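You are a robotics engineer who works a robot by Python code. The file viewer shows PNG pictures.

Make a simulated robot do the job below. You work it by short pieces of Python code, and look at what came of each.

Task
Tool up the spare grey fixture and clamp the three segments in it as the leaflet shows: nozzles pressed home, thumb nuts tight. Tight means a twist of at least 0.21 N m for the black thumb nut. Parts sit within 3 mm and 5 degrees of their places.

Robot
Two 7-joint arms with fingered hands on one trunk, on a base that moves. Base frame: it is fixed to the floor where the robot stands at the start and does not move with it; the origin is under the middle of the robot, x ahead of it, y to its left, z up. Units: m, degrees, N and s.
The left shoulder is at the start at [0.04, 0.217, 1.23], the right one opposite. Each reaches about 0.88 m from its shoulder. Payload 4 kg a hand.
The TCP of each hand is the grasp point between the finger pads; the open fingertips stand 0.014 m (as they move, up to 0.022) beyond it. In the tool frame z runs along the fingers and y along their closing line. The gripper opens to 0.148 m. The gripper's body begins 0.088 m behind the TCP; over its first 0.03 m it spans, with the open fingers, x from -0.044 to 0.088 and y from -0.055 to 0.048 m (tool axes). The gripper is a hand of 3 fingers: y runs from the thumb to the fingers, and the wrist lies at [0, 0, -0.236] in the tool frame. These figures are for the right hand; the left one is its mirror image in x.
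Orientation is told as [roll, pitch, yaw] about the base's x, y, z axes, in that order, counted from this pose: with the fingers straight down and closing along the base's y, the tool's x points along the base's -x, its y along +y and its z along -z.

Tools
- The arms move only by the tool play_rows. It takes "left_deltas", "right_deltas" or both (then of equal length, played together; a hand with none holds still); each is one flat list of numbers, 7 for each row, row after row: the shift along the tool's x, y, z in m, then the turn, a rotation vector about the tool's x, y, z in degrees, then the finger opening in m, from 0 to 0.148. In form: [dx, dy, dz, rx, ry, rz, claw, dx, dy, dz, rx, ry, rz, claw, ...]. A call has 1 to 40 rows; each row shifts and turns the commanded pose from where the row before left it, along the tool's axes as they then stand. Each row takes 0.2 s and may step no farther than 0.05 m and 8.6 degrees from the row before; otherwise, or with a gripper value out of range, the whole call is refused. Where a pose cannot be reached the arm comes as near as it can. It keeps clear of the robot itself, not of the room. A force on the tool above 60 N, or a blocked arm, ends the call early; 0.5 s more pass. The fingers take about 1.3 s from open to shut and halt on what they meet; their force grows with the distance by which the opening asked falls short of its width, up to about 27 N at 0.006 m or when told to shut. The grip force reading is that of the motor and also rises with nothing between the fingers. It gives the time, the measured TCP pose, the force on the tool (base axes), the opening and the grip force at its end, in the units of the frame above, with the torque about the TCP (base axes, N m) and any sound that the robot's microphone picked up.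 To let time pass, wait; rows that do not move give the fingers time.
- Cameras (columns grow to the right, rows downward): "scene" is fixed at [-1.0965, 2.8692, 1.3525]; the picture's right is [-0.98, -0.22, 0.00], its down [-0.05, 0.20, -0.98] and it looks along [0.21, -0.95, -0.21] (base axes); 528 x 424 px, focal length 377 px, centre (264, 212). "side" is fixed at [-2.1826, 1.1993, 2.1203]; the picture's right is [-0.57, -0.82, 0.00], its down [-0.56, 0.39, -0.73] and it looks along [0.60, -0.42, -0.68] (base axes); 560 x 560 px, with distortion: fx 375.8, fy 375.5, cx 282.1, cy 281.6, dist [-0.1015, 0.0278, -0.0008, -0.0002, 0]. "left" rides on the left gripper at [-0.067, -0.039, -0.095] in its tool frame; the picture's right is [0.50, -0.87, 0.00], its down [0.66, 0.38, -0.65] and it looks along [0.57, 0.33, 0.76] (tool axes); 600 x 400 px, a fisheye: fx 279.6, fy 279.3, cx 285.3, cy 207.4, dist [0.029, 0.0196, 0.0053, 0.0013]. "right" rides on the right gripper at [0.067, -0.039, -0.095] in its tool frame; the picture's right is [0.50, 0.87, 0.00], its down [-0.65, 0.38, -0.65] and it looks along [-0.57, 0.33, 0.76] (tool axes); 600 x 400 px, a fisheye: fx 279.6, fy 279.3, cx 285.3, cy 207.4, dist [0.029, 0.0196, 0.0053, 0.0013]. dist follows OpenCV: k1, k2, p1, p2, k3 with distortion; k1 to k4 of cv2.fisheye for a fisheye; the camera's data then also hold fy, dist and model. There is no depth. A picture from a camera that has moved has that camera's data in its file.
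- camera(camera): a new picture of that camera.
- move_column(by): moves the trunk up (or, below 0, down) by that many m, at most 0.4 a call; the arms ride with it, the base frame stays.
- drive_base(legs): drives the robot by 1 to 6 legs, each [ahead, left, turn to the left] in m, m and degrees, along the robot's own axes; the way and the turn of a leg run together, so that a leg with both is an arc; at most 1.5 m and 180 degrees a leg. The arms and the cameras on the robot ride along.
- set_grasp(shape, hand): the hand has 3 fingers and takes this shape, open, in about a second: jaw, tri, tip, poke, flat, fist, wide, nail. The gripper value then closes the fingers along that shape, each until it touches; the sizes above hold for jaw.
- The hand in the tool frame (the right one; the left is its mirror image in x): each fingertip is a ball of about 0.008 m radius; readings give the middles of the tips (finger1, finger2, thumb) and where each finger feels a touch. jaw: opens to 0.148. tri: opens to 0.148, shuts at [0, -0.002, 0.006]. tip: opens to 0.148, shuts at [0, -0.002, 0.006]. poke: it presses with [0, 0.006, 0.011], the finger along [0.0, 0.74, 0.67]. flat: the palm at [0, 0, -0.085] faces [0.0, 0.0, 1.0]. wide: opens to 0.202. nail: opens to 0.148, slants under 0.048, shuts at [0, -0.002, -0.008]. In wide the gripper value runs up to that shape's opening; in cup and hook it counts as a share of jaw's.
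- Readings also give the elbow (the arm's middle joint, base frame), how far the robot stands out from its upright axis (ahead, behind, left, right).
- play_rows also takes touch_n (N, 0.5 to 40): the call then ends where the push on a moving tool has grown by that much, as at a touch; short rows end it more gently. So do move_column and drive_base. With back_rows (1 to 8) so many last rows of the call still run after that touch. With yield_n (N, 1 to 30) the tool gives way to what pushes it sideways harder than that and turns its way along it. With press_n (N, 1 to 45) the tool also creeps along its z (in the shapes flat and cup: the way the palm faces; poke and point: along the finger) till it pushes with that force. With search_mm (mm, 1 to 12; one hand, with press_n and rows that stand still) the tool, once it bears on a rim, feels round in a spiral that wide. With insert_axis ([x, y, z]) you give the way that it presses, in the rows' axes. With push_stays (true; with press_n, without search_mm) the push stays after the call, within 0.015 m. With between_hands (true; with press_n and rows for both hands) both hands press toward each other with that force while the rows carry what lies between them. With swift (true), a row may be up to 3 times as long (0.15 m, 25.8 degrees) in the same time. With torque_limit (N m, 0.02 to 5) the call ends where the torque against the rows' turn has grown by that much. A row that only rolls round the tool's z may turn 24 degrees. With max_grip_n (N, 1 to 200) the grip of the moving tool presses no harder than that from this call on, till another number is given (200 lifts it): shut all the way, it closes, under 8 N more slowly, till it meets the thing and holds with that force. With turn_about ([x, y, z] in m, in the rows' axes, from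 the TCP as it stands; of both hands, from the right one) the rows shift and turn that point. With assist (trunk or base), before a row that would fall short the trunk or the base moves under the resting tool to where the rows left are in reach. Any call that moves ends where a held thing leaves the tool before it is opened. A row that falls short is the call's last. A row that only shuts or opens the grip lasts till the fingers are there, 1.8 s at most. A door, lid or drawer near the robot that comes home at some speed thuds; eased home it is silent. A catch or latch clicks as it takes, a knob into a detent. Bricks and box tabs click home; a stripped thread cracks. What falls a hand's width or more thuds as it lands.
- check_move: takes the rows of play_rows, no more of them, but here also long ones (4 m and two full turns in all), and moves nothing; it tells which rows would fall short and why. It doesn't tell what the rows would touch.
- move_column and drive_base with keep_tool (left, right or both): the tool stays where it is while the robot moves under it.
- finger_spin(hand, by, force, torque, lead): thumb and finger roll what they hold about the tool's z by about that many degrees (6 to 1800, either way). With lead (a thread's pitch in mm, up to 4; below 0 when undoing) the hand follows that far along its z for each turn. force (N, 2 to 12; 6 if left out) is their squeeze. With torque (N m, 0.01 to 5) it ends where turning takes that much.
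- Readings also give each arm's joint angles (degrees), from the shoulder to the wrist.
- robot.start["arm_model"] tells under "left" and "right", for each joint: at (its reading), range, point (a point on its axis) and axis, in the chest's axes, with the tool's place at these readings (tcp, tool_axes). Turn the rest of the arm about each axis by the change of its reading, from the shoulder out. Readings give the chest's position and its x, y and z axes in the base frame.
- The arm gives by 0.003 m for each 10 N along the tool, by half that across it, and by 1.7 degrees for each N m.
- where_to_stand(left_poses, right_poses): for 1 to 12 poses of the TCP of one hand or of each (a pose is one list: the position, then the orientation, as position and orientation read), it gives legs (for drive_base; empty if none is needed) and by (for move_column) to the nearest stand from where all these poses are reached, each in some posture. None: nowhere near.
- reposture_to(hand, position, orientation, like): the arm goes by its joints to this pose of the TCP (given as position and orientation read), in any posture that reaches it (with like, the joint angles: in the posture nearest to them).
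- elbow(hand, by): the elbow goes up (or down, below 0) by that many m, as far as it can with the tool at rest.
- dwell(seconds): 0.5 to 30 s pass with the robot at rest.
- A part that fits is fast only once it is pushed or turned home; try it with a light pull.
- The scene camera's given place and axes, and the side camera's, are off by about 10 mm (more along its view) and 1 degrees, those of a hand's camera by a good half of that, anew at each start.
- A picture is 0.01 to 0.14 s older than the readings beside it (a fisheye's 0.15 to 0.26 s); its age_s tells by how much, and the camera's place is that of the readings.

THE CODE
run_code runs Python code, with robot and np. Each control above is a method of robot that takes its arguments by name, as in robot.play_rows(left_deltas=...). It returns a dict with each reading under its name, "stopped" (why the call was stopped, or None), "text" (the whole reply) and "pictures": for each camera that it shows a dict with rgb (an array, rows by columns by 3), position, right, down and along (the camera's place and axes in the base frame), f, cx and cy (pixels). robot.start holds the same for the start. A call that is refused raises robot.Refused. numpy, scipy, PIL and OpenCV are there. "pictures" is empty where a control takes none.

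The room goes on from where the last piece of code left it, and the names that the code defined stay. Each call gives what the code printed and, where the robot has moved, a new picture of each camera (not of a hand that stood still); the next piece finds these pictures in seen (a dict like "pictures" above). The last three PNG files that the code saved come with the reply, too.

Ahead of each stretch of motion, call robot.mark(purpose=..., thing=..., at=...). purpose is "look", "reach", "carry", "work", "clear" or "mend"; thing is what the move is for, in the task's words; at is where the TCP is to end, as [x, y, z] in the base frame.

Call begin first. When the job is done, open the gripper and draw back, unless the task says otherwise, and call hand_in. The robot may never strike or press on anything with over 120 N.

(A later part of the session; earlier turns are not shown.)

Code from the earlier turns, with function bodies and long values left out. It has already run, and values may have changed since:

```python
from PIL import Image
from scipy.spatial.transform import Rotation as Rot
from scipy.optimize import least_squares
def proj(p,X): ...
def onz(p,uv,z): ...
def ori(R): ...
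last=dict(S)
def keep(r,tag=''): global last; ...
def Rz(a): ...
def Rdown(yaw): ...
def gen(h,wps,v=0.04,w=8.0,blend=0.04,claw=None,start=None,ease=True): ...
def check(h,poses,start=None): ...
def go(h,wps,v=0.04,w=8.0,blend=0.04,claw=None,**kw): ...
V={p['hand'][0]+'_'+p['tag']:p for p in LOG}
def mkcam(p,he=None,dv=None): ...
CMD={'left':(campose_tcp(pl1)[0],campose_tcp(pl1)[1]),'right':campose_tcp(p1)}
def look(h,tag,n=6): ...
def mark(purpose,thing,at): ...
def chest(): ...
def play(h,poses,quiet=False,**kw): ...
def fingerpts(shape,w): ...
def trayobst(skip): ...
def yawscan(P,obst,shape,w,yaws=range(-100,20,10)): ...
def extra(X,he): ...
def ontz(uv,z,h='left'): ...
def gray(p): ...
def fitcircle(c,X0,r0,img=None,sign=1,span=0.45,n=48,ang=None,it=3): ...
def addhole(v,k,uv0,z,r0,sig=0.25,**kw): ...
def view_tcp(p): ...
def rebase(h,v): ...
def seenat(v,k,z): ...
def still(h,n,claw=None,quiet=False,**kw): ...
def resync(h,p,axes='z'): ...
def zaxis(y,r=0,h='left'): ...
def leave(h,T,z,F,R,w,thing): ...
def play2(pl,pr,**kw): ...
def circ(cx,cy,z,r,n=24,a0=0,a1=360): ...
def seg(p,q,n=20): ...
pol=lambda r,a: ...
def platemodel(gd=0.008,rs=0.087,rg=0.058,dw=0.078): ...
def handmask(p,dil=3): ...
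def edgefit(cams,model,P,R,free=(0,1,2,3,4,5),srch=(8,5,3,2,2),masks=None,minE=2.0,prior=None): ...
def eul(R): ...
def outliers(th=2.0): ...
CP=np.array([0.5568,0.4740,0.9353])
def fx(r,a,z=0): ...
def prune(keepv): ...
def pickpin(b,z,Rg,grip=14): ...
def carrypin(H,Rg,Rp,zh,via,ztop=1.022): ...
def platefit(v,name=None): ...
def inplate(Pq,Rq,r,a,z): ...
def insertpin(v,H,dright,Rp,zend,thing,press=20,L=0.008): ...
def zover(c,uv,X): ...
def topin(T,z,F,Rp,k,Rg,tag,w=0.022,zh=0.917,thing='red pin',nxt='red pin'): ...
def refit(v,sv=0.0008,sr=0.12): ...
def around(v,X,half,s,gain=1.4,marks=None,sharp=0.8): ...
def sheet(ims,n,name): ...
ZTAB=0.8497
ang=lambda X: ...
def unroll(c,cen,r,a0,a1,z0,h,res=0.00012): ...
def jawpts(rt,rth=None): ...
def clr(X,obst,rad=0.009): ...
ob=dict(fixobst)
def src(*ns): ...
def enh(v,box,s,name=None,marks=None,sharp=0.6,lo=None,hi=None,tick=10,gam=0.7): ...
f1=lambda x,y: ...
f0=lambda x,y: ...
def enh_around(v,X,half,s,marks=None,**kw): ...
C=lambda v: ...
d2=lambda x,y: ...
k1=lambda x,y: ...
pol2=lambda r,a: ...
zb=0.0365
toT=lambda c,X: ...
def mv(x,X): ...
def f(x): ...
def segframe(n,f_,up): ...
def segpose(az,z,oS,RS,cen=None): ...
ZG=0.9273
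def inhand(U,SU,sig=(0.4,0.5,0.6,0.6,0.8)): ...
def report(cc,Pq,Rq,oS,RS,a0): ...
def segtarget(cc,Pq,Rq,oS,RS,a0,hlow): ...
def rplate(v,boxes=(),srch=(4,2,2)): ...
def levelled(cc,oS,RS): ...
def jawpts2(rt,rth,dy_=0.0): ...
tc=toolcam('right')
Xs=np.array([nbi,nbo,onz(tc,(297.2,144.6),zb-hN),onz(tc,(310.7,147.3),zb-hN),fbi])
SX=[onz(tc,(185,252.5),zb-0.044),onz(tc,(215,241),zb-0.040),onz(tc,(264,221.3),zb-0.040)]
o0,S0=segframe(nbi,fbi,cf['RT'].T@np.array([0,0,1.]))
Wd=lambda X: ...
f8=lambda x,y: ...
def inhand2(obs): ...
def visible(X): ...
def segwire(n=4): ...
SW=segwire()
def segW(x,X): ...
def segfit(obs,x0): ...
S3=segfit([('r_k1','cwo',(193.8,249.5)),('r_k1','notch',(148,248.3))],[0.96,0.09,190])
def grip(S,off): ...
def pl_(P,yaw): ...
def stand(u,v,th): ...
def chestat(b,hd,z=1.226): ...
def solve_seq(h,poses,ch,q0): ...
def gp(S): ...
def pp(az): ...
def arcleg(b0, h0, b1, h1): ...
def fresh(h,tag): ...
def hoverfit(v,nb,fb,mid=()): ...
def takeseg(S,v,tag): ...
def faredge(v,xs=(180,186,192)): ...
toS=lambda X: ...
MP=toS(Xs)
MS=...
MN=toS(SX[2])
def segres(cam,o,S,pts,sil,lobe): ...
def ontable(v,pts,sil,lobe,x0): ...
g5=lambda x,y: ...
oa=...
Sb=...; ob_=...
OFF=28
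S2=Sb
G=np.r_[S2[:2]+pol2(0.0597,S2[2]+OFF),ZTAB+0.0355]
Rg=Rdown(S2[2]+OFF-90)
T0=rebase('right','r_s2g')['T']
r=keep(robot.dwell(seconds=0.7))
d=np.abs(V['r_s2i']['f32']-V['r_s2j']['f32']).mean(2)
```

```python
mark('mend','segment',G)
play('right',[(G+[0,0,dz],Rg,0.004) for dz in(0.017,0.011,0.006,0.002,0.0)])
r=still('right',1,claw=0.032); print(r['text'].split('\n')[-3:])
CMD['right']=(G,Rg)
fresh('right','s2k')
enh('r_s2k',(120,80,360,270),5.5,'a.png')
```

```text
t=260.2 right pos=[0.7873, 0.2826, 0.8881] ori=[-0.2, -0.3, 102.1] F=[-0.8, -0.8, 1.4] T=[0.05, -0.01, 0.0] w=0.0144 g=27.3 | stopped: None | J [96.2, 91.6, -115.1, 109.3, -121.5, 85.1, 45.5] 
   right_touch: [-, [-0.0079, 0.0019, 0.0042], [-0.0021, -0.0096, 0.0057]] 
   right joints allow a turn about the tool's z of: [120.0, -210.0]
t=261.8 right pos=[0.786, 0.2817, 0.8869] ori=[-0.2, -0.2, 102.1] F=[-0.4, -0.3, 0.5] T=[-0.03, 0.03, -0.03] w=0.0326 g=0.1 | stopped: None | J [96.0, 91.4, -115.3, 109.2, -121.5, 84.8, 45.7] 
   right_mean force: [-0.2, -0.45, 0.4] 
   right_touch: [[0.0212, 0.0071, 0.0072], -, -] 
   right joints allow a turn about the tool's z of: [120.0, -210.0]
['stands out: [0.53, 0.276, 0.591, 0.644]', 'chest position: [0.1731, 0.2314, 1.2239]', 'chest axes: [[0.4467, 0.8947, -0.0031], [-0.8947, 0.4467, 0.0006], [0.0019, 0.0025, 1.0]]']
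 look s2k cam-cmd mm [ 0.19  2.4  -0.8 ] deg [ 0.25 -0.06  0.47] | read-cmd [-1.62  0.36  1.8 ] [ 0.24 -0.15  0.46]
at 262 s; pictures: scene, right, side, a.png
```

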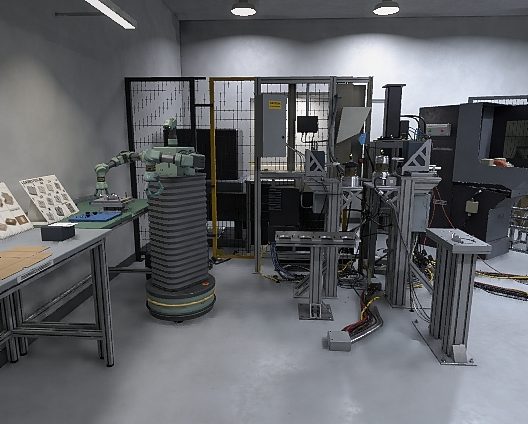

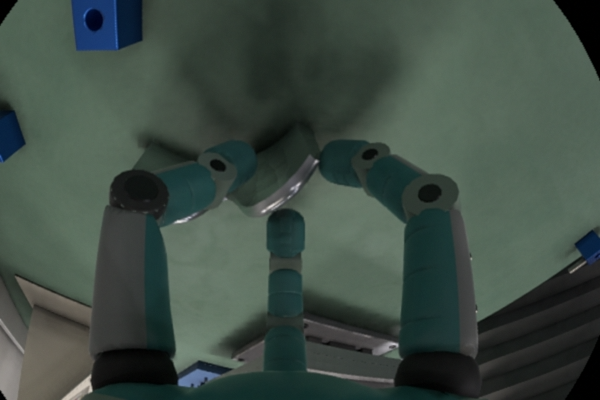

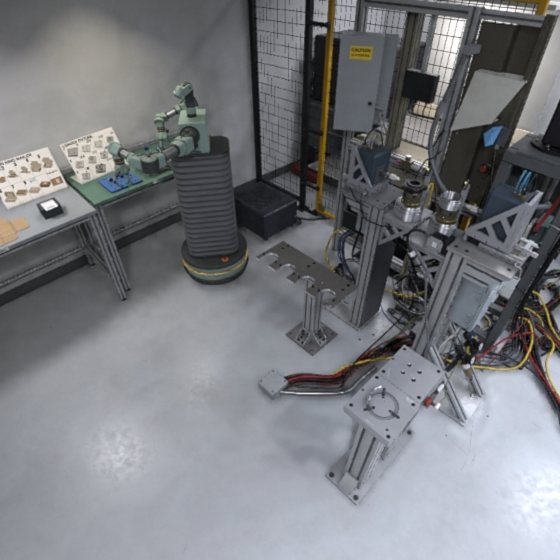

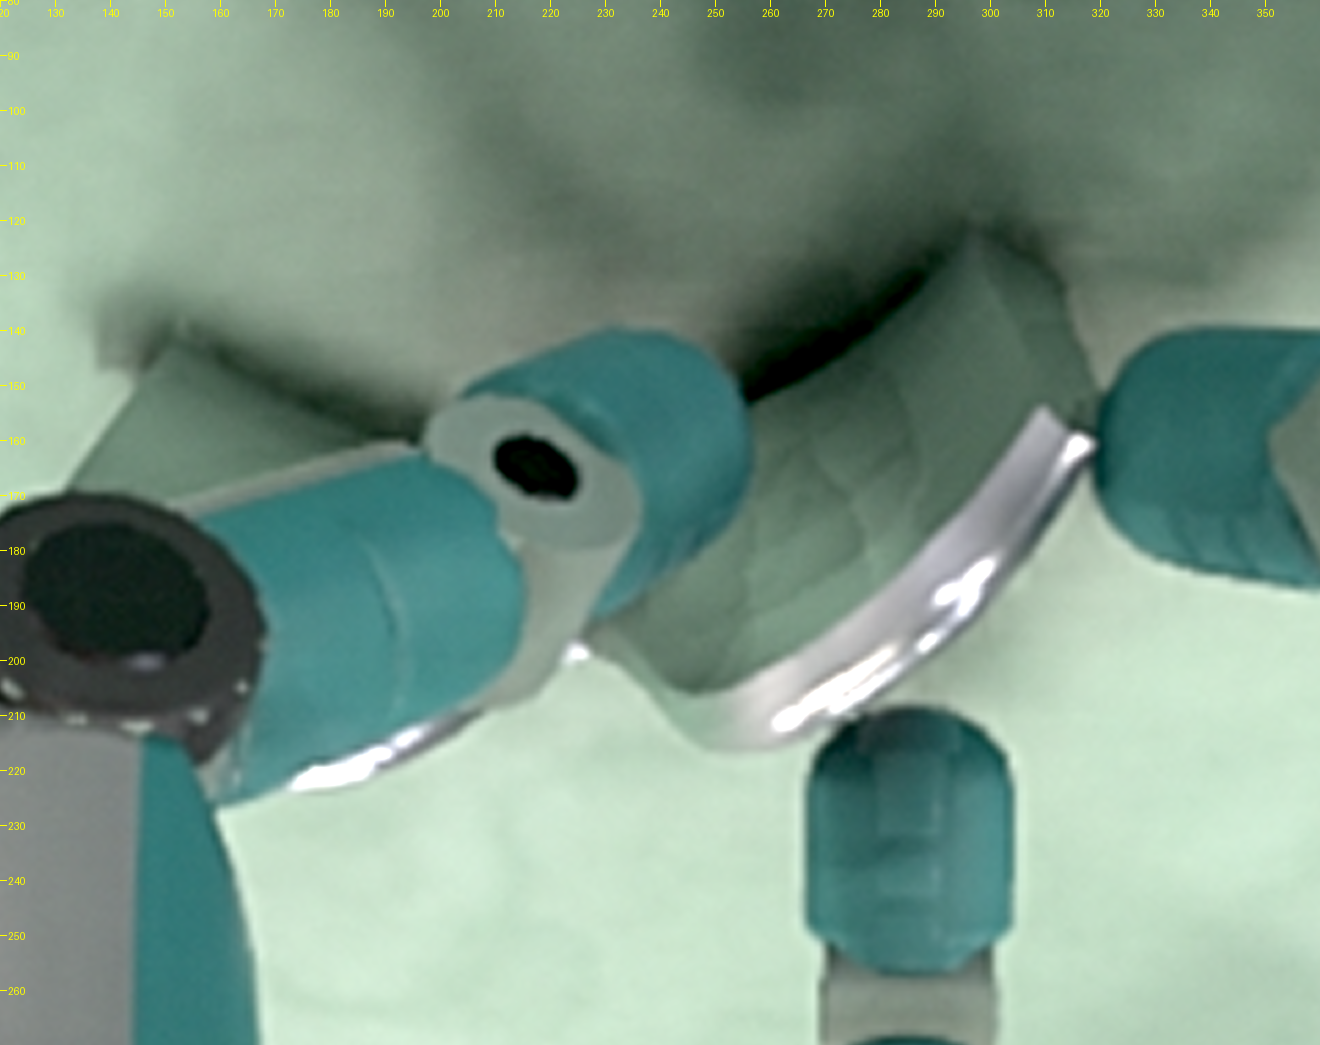

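```python
print(last['right_fingertips'],last['right_touch'])
h5=lambda x,y:(120+x/5.5,80+y/5.5)
Sc=hoverfit('r_s2k',h5(975,238),h5(178,340),[h5(260,385),h5(340,422),h5(780,388),h5(860,342),h5(920,295)])
c=C('r_s2k'); print(c['T'], c['RT'].T@(np.r_[Sc[:2],ZTAB]-c['T']))
enh('r_s2k',(120,80,360,270),5.5,'a.png',marks=proj(c,segW(Sc,SW)))
print(robot.start['text'][:3000])
```

```text
[[0.02, 0.0121, 0.0057], [-0.0209, 0.0123, 0.0063], [-0.0005, -0.0241, 0.0062]] [[0.0215, 0.0046, 0.0072], None, None]
chord 0.08333782332771479
[  0.8464   0.2735 138.4192] [51.8, 52.0, 51.2, 51.6, 52.1]
[0.7871 0.2823 0.8855] [ 0.0212 -0.056   0.0359]
time_s: 0.0
left_position: [0.1639, 0.5879, 1.1368]
left_orientation: [-0.1, 0.2, 0.0]
left_wrist_force: [0.4, 0.2, -0.7]
left_ft_torque: [-0.01, -0.01, 0.0]
left_gripper_width: 0.1479
left_gripper_force: 0.1
left_shape: jaw
left_fingertips: [[-0.0715, 0.0414, 0.0054], [0.0715, 0.0416, 0.0063], [-0.0004, -0.0823, 0.0063]]
left_joint angles: [104.8, 23.6, 68.5, 112.4, 29.3, 122.4, 87.8]
left_elbow: [0.3492, 0.3859, 1.3213]
right_position: [0.3794, 0.0576, 1.1414]
right_orientation: [-0.1, 0.1, 0.0]
right_wrist_force: [0.5, 0.4, -0.2]
right_ft_torque: [0.02, 0.0, -0.02]
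right_gripper_width: 0.1479
right_gripper_force: 0.0
right_shape: jaw
right_fingertips: [[0.0712, 0.0407, 0.0063], [-0.0714, 0.0405, 0.0057], [0.0, -0.0818, 0.0064]]
right_joint angles: [109.8, 5.8, -84.7, 102.2, -106.6, 113.4, 150.6]
right_elbow: [0.3834, -0.2246, 1.3572]
trunk travel left (down, up): [-0.4, 0.106]
robot x, y, heading: [0.0013, 0.0001, 0.2]
stands out: [0.463, 0.276, 0.644, 0.284]
chest position: [0.0056, 0.0029, 1.2288]
chest axes: [[1.0, 0.0, -0.004], [0.0, 1.0, -0.0019], [0.004, 0.0019, 1.0]]
at 262 s; pictures: a.png
```

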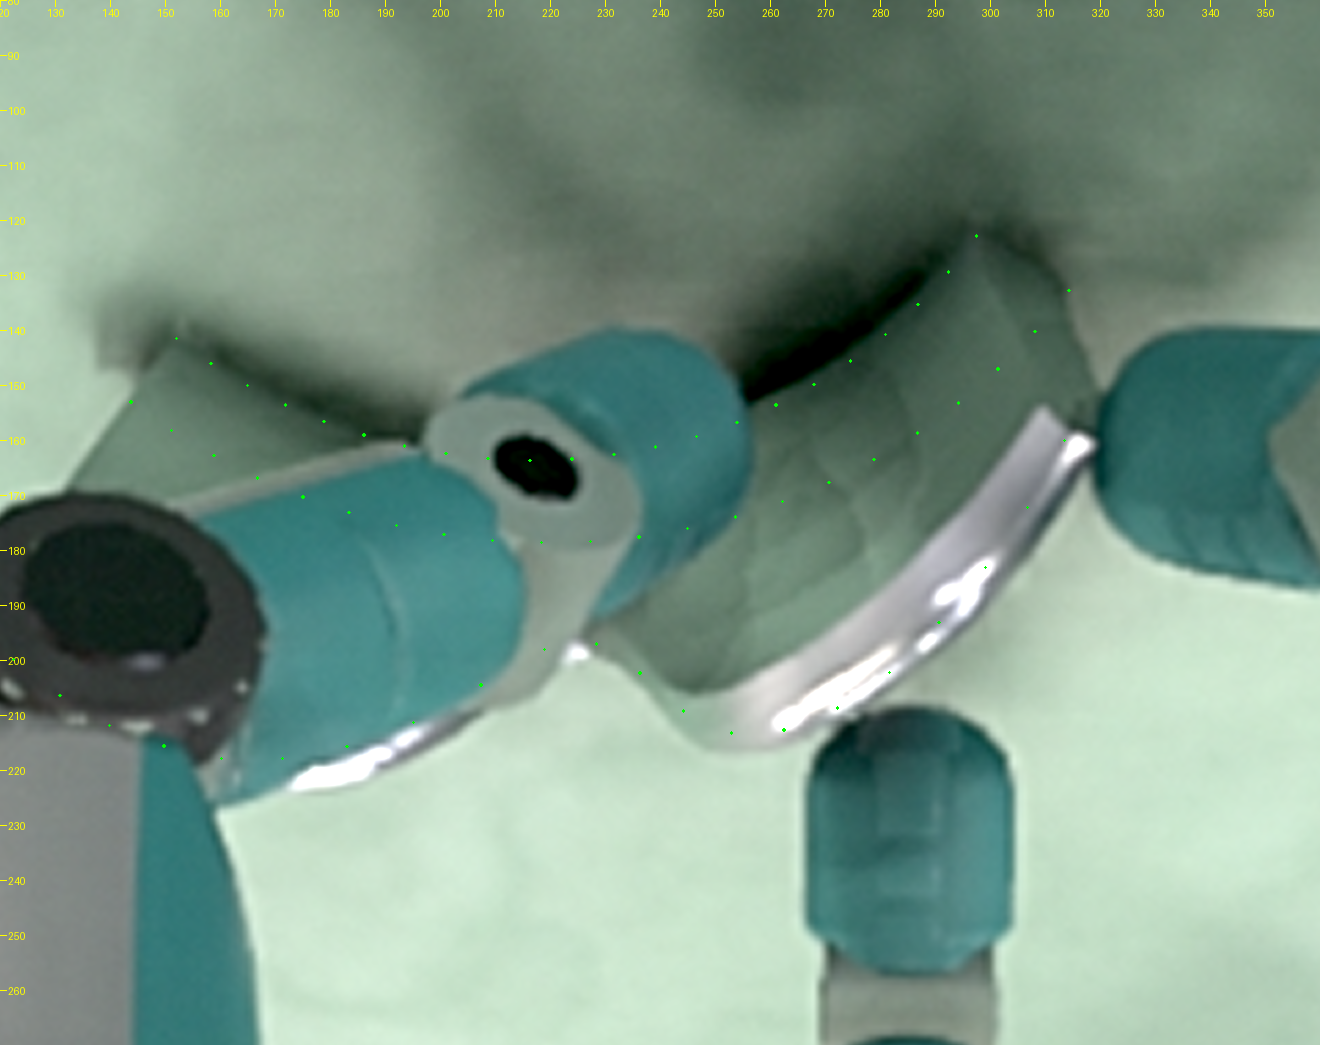

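```python
S2=Sc
def Rtilt(yaw,t):
    R=Rdown(yaw)@Rot.from_euler('x',t,degrees=True).as_matrix(); 
    if (-R[:,1])[2]<0: R=Rdown(yaw)@Rot.from_euler('x',-t,degrees=True).as_matrix()
    return R
def endgrip(S,z0=ZTAB): return np.r_[np.array(S[:2])+pol2(0.0585,S[2]-40),z0+0.0376],Rtilt(S[2]-40,10)
G,Rg=endgrip(S2); print(G,ori(Rg))
# the same grip at the two free places of the fixture
for az in(339.1,219.1):
    Pf,Rf=endgrip(np.r_[CP[:2],az],ZG)
    for a in((0.013,0.019),(0.022,0.022)): print(az,a,{k:float(round(v*1000,1)) for k,v in clr(Pf+jawpts2(*a)@Rf.T,ob).items()})
q=last['right_joint angles']; ch=chest()
solve_seq('right',[('S2',G,Rg),('mid',[0.72,0.38,1.04],Rtilt(200,10)),('st2',*endgrip(np.r_[CP[:2],339.1],ZG)),('S3',*endgrip(S3)),('st3',*endgrip(np.r_[CP[:2],219.1],ZG))],ch,q)
P,R=CMD['right']
ps=[(P+[0,0,0.002],R,0.038),(P+[0,0,0.008],R,0.04)]
ps+=gen('right',[(P+[0,0,0.042],R,0.04),(G+[0,0,0.040],Rg,0.04),(G+[0,0,0.030],Rg,0.04)],v=0.025,blend=[0.012,0.008],start=ps[-1][:2]); ps=[(a,b,max(c_,0.038)) for a,b,c_ in ps]
_=check('right',ps)
```

```text
[0.8378 0.3313 0.8873] [-10.       0.      98.4192]
339.1 (0.013, 0.019) {'st1': 89.8, 'st2': 28.6, 'st3': 53.3, 'kn': 13.1, 'pA': 45.3, 'pB': 80.7, 'pC': 1.0}
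339.1 (0.022, 0.022) {'st1': 85.2, 'st2': 29.9, 'st3': 51.2, 'kn': 9.4, 'pA': 37.7, 'pB': 76.7, 'pC': 1.5}
219.1 (0.013, 0.019) {'st1': 53.3, 'st2': 89.4, 'st3': 28.9, 'kn': 13.1, 'pA': 80.7, 'pB': 1.0, 'pC': 45.3}
219.1 (0.022, 0.022) {'st1': 51.2, 'st2': 84.8, 'st3': 30.2, 'kn': 9.4, 'pA': 76.7, 'pB': 1.5, 'pC': 37.7}
S2     [  75   83  -93  102 -130   84   54] err 0.0 elbow [0.74 0.07 1.2 ]
mid    [  87   84  -78  117 -118  108  -48] err 0.0 elbow [0.74 0.07 1.23]
st2    [  92   63  -98  123 -114  101 -118] err 0.0 elbow [0.75 0.2  1.23]
S3     [ 57 101 -90  72 -80  68 -92] err 0.0 elbow [ 0.69 -0.03  1.25]
st3    [  89   49  -95  139 -135   99   35] err 0.0 elbow [0.73 0.28 1.22]
every row is in reach
right fingertips at the last pose, as now bent (base frame): [[0.829, 0.311, 0.911], [0.823, 0.351, 0.911], [0.861, 0.336, 0.917]]
at 262 s; pictures: scene, side
```

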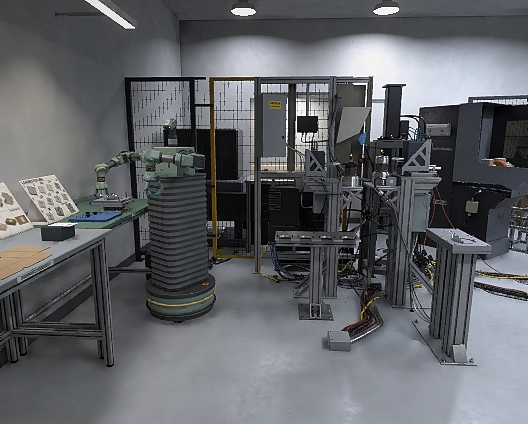

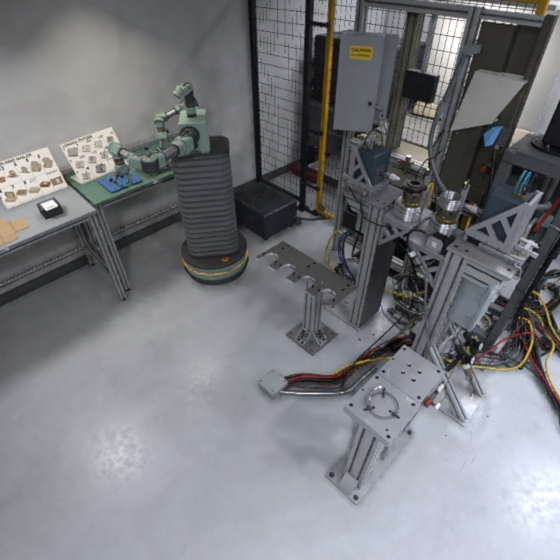

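```python
mark('mend','segment',G)
play('right',ps)
p=fresh('right','s2l'); c=mkcam(p)
enh('r_s2l',(170,40,450,230),5,'a.png',marks=proj(c,segW(S2,SW)))
```

```text
t=264.4 right pos=[0.836, 0.332, 0.9181] ori=[-10.0, -0.3, 98.7] F=[-0.9, 0.8, 0.5] T=[-0.01, 0.01, -0.03] w=0.0401 g=0.1 | stopped: None | J [95.3, 85.6, -109.3, 105.2, -129.0, 87.3, 52.0] 
   right joints allow a turn about the tool's z of: [120.0, -220.0]
 look s2l cam-cmd mm [-0.15  2.41 -0.71] deg [ 0.42 -0.08  0.27] | read-cmd [-1.92  0.66  1.3 ] [ 0.31 -0.05  0.28]
at 265 s; pictures: scene, right, side, a.png
```

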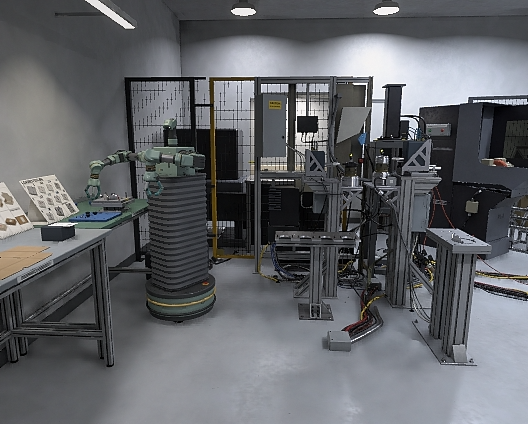

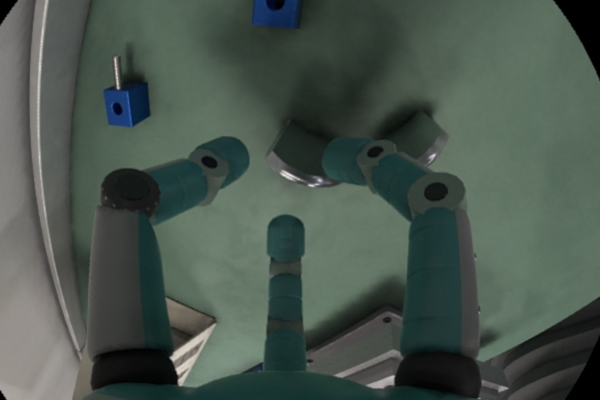

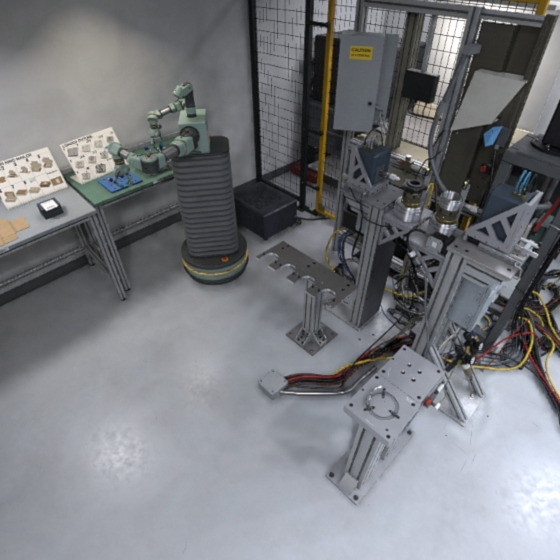

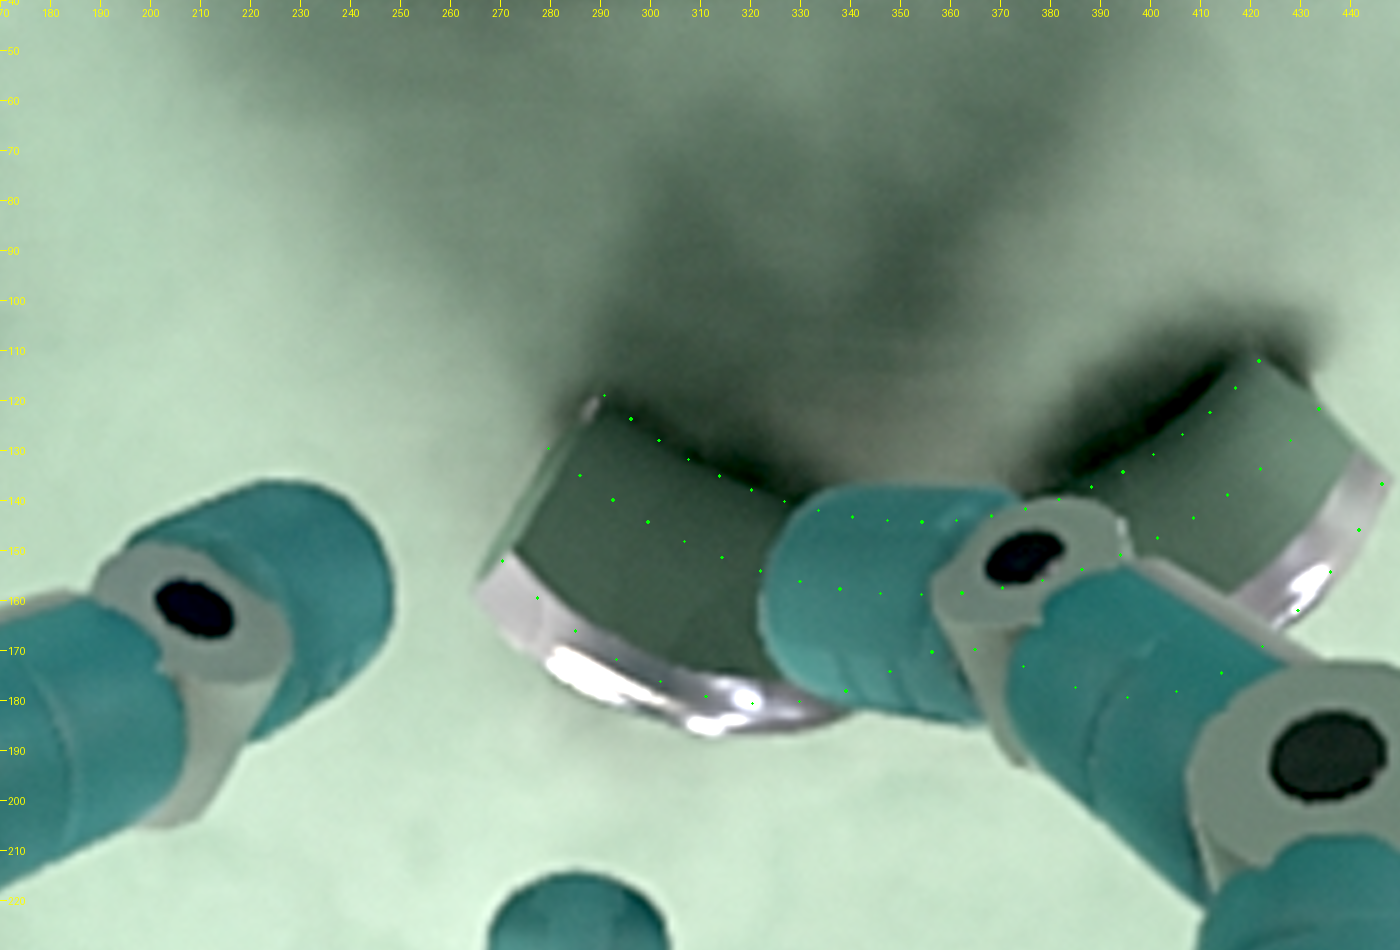

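```python
k5=lambda x,y:(170+x/5,40+y/5)
S2=hoverfit('r_s2l',k5(1252,352),k5(600,394))
def endgrip(S,z0=ZTAB): return np.r_[np.array(S[:2])+pol2(0.0595,S[2]-40.5),z0+0.0376],Rtilt(S[2]-40,10)
G,Rg=endgrip(S2)
T0=rebase('right','r_s2l')['T']; print(T0,G)
mark('mend','segment',G)
go('right',[((G[0],G[1],0.908),Rg),(G,Rg)],v=0.012,blend=[0.008],quiet=True)
r=still('right',1,claw=0.0); print(r['right_fingertips'])
look('right','s2m')
enh('r_s2m',(180,90,480,260),4.7,'a.png')
```

```text
chord 0.08324990399331182
[  0.8478   0.2737 139.0601] []
[0.8372 0.3322 0.9175] [0.839  0.3325 0.8873]
t=267.7 right pos=[0.8388, 0.3334, 0.8897] ori=[-10.1, -0.2, 99.1] F=[1.1, 0.5, 0.7] T=[0.0, 0.04, 0.02] w=0.0146 g=18.7 | stopped: None | J [91.1, 84.2, -110.5, 103.1, -127.9, 80.7, 54.6] 
   right_mean force: [0.33, 0.26, -0.15] 
   right_touch: [[0.0027, 0.0062, 0.006], [-0.0074, 0.0056, 0.006], [-0.0013, -0.0098, 0.0054]] 
   right joints allow a turn about the tool's z of: [120.0, -230.0]
[[0.0088, 0.0057, 0.0045], [-0.0129, 0.0073, 0.0056], [-0.0002, -0.0163, 0.0061]]
 look s2m cam-cmd mm [ 1.49 -0.42  0.48] deg [ 0.4  -0.04  0.19] | read-cmd [-0.19  0.88  2.4 ] [ 0.21 -0.07  0.04]
at 268 s; pictures: scene, right, side, a.png
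```

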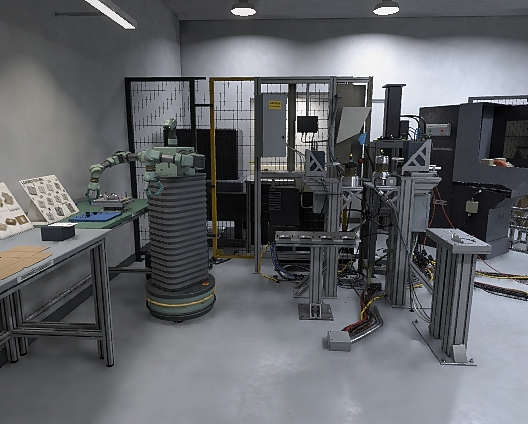

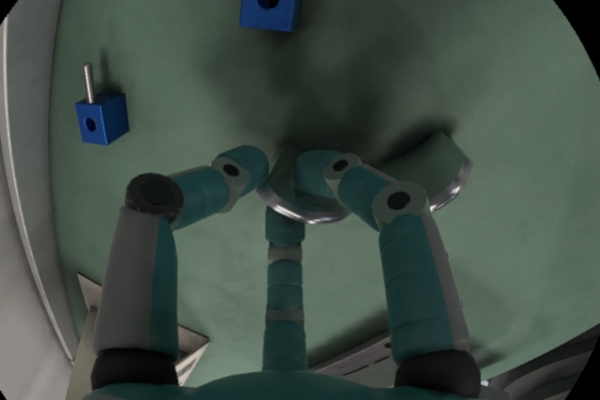

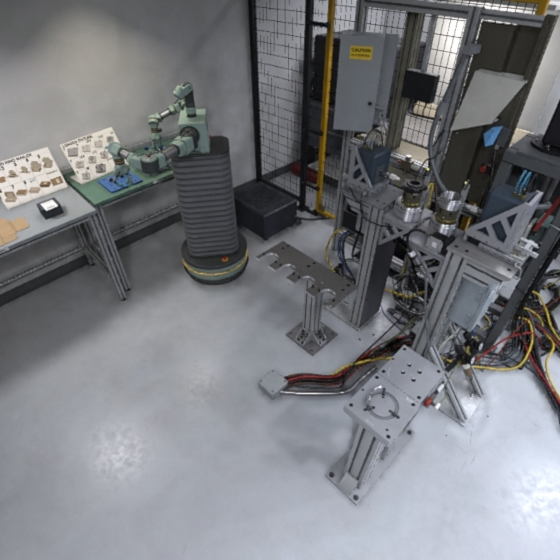

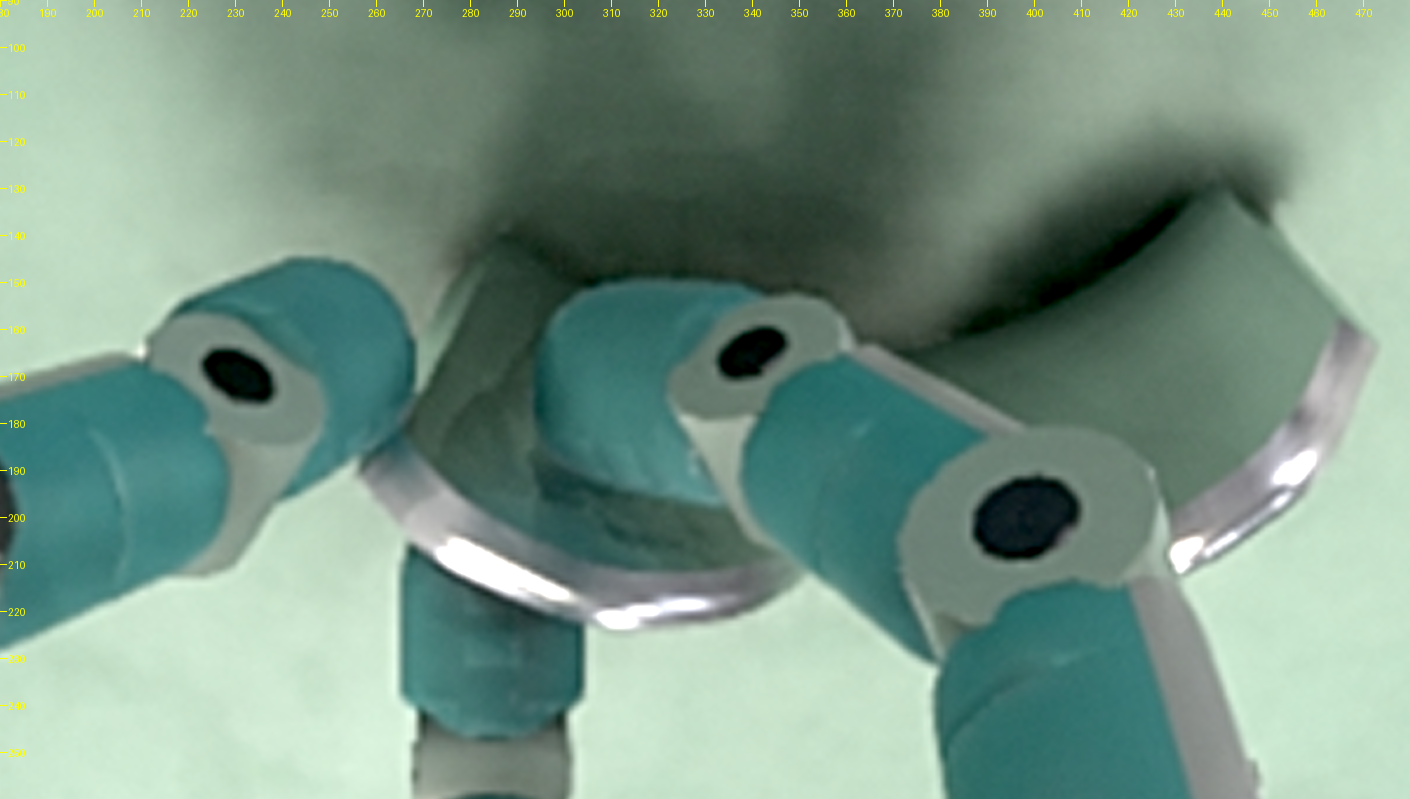

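```python
mark('carry','segment',G+[0,0,0.02])
play('right',[(G,Rg,0.0)]+[(G+[0,0,dz],Rg,0.0) for dz in(0.002,0.006,0.012,0.017,0.02)])
fresh('right','s2n'); r=keep(robot.dwell(seconds=0.7)); look('right','s2o'); print(r['right_fingertips'],r['right_mean force'],r['right_gripper_force'],r['right_touch'])
d=np.abs(V['r_s2n']['f32']-V['r_s2o']['f32']).mean(2); Image.fromarray(np.clip(d[60:300,170:490]*6,0,255).astype(np.uint8)).resize((960,720)).save('b.png')
enh('r_s2o',(180,90,480,260),4.7,'a.png')
```

```text
t=269.5 right pos=[0.8389, 0.3344, 0.9088] ori=[-10.1, -0.1, 99.1] F=[-0.9, -0.4, -1.4] T=[-0.06, -0.02, 0.05] w=0.0132 g=26.5 | stopped: None | J [93.2, 85.1, -108.8, 104.3, -128.7, 85.3, 52.2] 
   right_touch: [[0.0031, 0.0051, 0.0085], [-0.0064, 0.0045, 0.0053], [-0.0013, -0.0044, 0.0025]] 
   right joints allow a turn about the tool's z of: [120.0, -220.0]
 look s2n cam-cmd mm [-0.31  0.15 -0.26] deg [0.24 0.   0.12] | read-cmd [-0.09  2.08  1.6 ] [ 0.11 -0.08  0.04]
 look s2o cam-cmd mm [-0.41  0.37 -0.15] deg [0.24 0.02 0.08] | read-cmd [-0.19  2.28  1.7 ] [ 0.11 -0.08  0.04]
[[0.008, 0.0047, 0.0044], [-0.0117, 0.0026, 0.0043], [0.0009, -0.0095, 0.0029]] [0.26, -0.27, -1.11] 27.3 [[0.0033, 0.0052, 0.0076], [-0.0068, 0.0041, 0.0056], [-0.0009, -0.004, 0.0032]]
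at 271 s; pictures: scene, right, side, b.png, a.png
```

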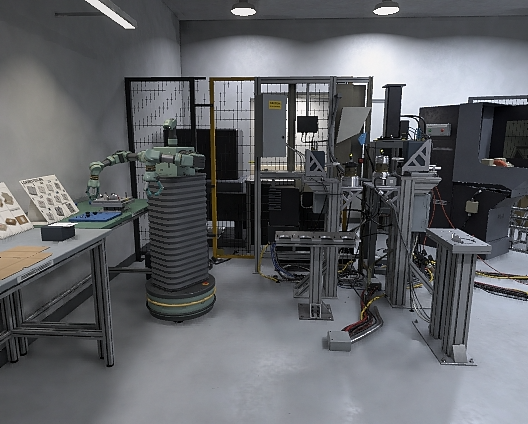

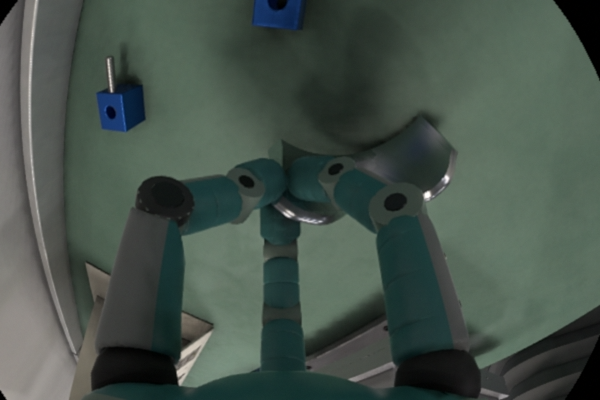

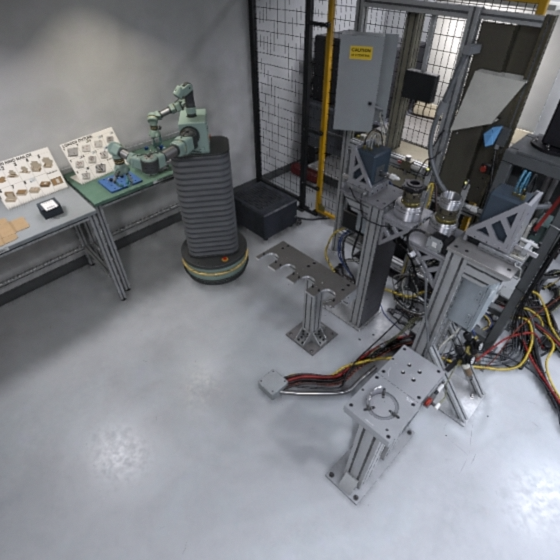

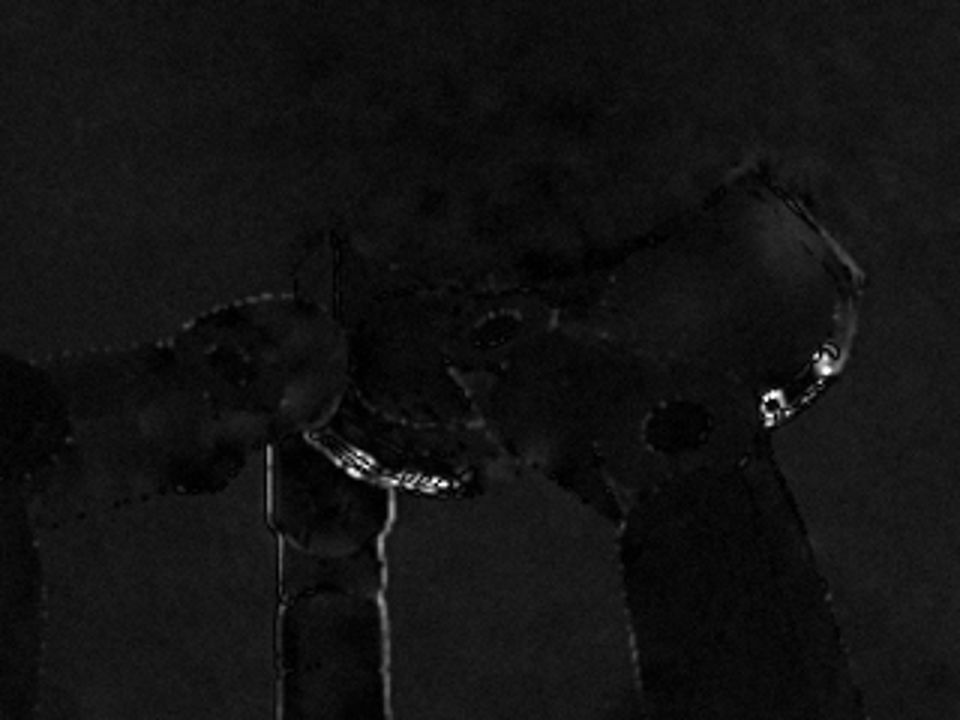

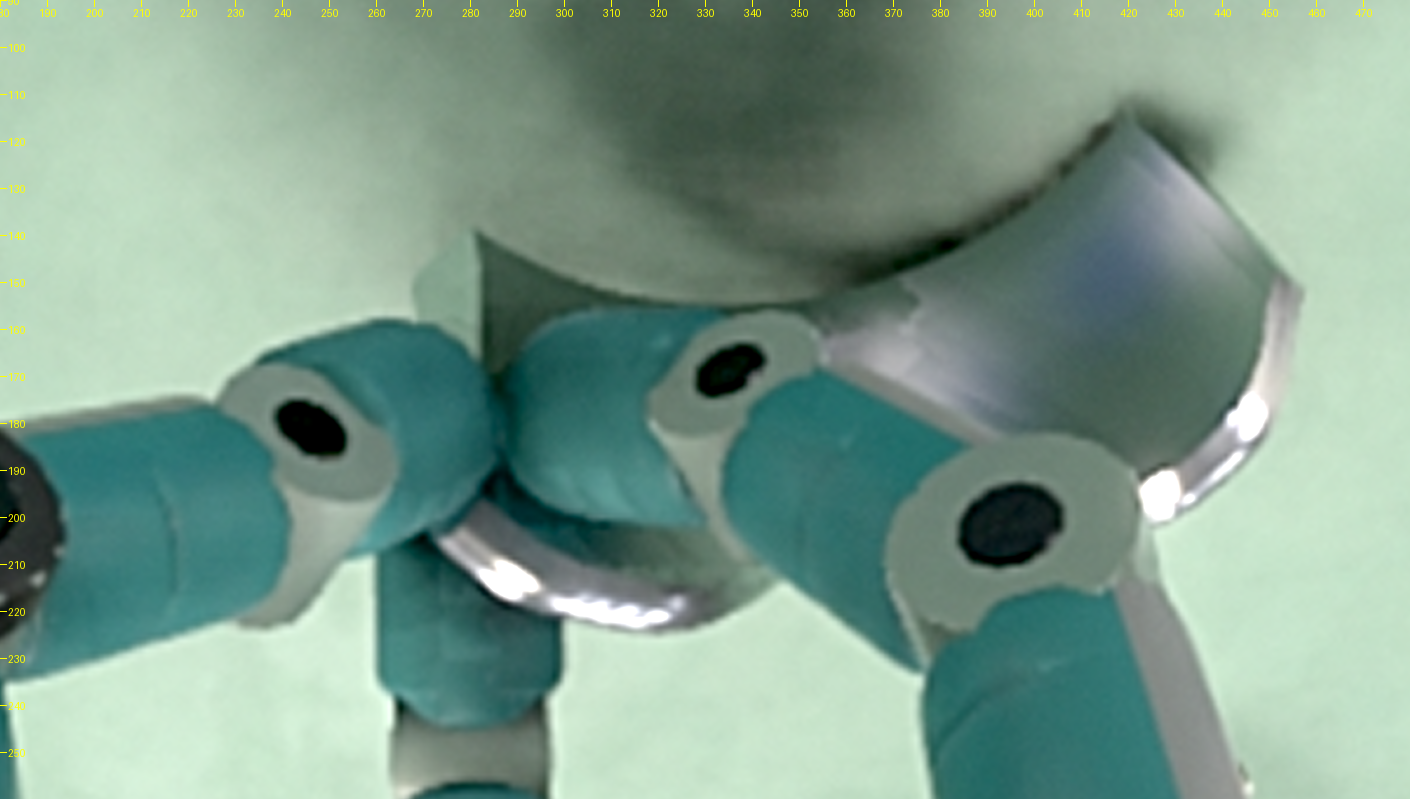

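```python
mark('mend','segment',G)
play('right',[(G+[0,0,dz],Rg,0.0) for dz in(0.016,0.011,0.006,0.002,-0.0005)])
r=still('right',1,claw=0.034)
CMD['right']=(G+[0,0,-0.0005],Rg)
p=fresh('right','s2p'); c=mkcam(p)
enh('r_s2p',(180,90,480,260),4.7,'a.png',marks=proj(c,segW(S2,SW)))
```

```text
t=272.3 right pos=[0.8376, 0.3331, 0.89] ori=[-9.8, -0.1, 98.9] F=[2.2, 1.3, 2.5] T=[-0.16, 0.12, -0.02] w=0.0130 g=27.6 | stopped: None | J [90.4, 84.0, -109.5, 102.8, -127.8, 81.4, 54.2] 
   right_touch: [[0.0042, 0.0035, 0.0094], [-0.0065, 0.0041, 0.0042], [-0.0007, -0.0047, 0.0026]] 
   right joints allow a turn about the tool's z of: [110.0, -230.0]
t=274.2 right pos=[0.8375, 0.3331, 0.89] ori=[-9.7, 0.0, 99.0] F=[-0.1, -1.1, 0.7] T=[0.0, 0.0, -0.01] w=0.0350 g=0.0 | stopped: None | J [90.4, 84.0, -109.5, 102.8, -127.8, 81.5, 54.2] 
   right_mean force: [0.2, 0.02, 0.42] 
   right joints allow a turn about the tool's z of: [120.0, -230.0]
 look s2p cam-cmd mm [0.13 1.42 1.71] deg [ 0.05  0.32 -0.06] | read-cmd [-1.49  0.58  3.2 ] [-0.05  0.3  -0.06]
at 275 s; pictures: scene, right, side, a.png
```

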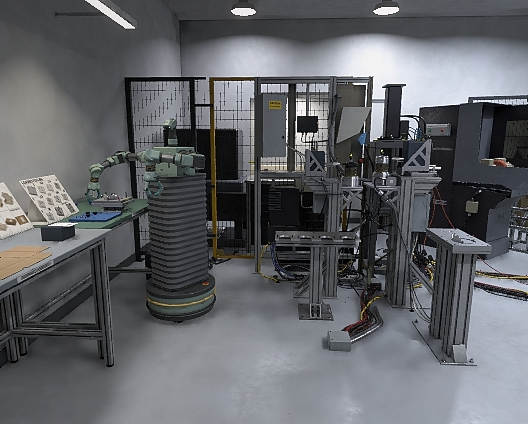

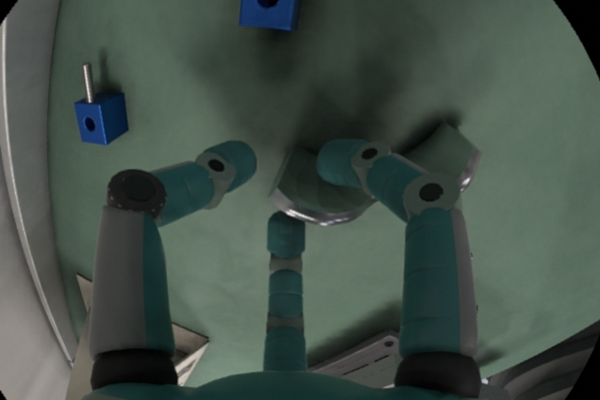

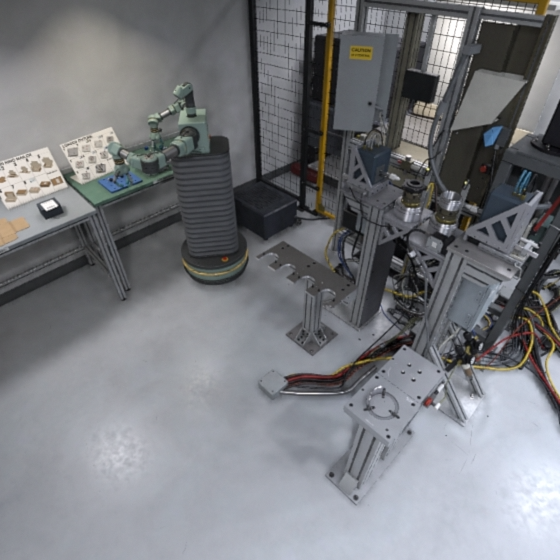

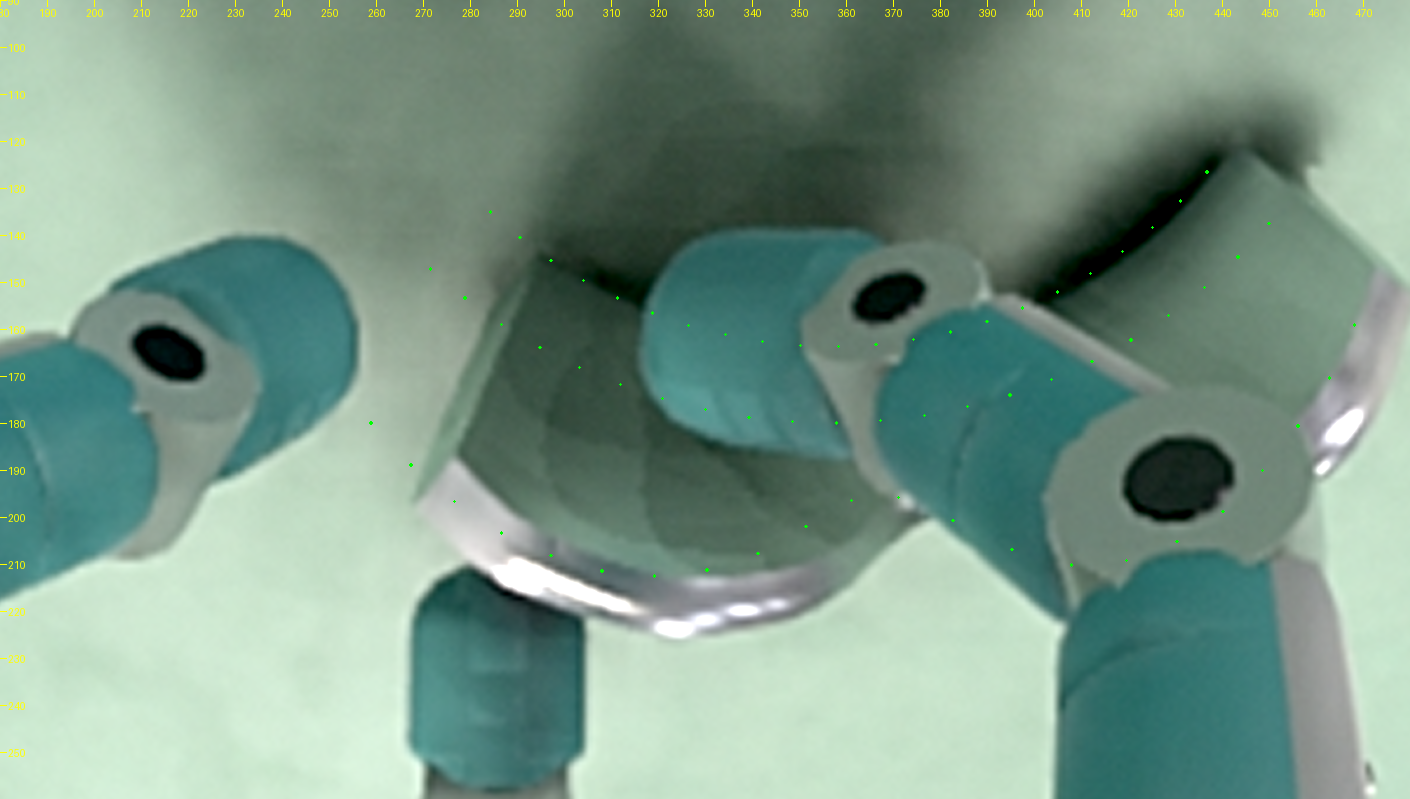

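```python
m5=lambda x,y:(180+x/4.7,90+y/4.7)
S2=hoverfit('r_s2p',m5(1238,145),m5(538,255))
def Rnotch(yaw,t,sgn):
    # tool x side (sgn=+1) or -x side (sgn=-1) raised by t degrees
    for s_ in(1,-1):
        R=Rdown(yaw)@Rot.from_euler('y',s_*t,degrees=True).as_matrix()
        if sgn*R[2,0]>0: return R
def n2grip(S,z0=ZTAB,c_=-25.0,t=11,rg=0.0633,zt=0.0315):
    R=Rnotch(S[2]+c_-90+2,t,+1); return np.r_[np.array(S[:2])+pol2(rg,S[2]+c_),z0+zt]-R[:,2]*0.0055,R
G,Rg=n2grip(S2); print(G,ori(Rg))
for az in(219.1,339.1):
  for t in(11,16):
    Pf,Rf=n2grip(np.r_[CP[:2],az],ZG,t=t)
    for a in((0.0065,0.0142,0.004),(0.0175,0.0175,0)): print(az,t,a,{k:float(round(v*1000,1)) for k,v in clr(Pf+jawpts2(*a)@Rf.T,ob).items() if v<0.03})
solve_seq('right',[('S2',G,Rg),('st3',*n2grip(np.r_[CP[:2],219.1],ZG,t=16)),('S3',*n2grip(S3)),('st2',*n2grip(np.r_[CP[:2],339.1],ZG,t=16))],chest(),last['right_joint angles'])
P,R=CMD['right']
ps=[(P+[0,0,0.003],R,0.034),(P+[0,0,0.010],R,0.034)]
ps+=gen('right',[(P+[0,0,0.033],R,0.034),(G+[0,0,0.034],Rg,0.034)],v=0.02,blend=[0.006],start=ps[-1][:2])
_=check('right',ps)
```

```text
chord 0.08296087711788726
[  0.8466   0.274  145.414 ] []
[0.8154 0.3292 0.8866] [ 0.    11.    32.414]
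219.1 11 (0.0065, 0.0142, 0.004) {'st3': 5.6, 'kn': 8.1, 'pB': 18.6}
219.1 11 (0.0175, 0.0175, 0) {'st3': -3.5, 'kn': 5.2, 'pB': 16.5}
219.1 16 (0.0065, 0.0142, 0.004) {'st3': 7.7, 'kn': 8.4, 'pB': 18.4}
219.1 16 (0.0175, 0.0175, 0) {'st3': -1.5, 'kn': 5.5, 'pB': 16.4}
339.1 11 (0.0065, 0.0142, 0.004) {'st2': 5.2, 'kn': 8.1, 'pC': 18.6}
339.1 11 (0.0175, 0.0175, 0) {'st2': -3.8, 'kn': 5.2, 'pC': 16.5}
339.1 16 (0.0065, 0.0142, 0.004) {'st2': 7.4, 'kn': 8.4, 'pC': 18.4}
339.1 16 (0.0175, 0.0175, 0) {'st2': -1.9, 'kn': 5.5, 'pC': 16.4}
S2     [  77   77  -93   86 -115   99   99] err 0.0 elbow [0.75 0.11 1.2 ]
st3    [  97   36 -106  123 -115  108   98] err 0.0 elbow [0.7  0.36 1.25]
S3     [  66  100  -93   83 -117   81    2] err 0.0 elbow [ 0.7  -0.02  1.23]
st2    [  89   65  -97  143 -146  106  -27] err 0.0 elbow [0.75 0.18 1.22]
every row is in reach
right fingertips at the last pose, as now bent (base frame): [[0.789, 0.327, 0.921], [0.824, 0.35, 0.912], [0.827, 0.307, 0.917]]
at 275 s; pictures: scene, side
```

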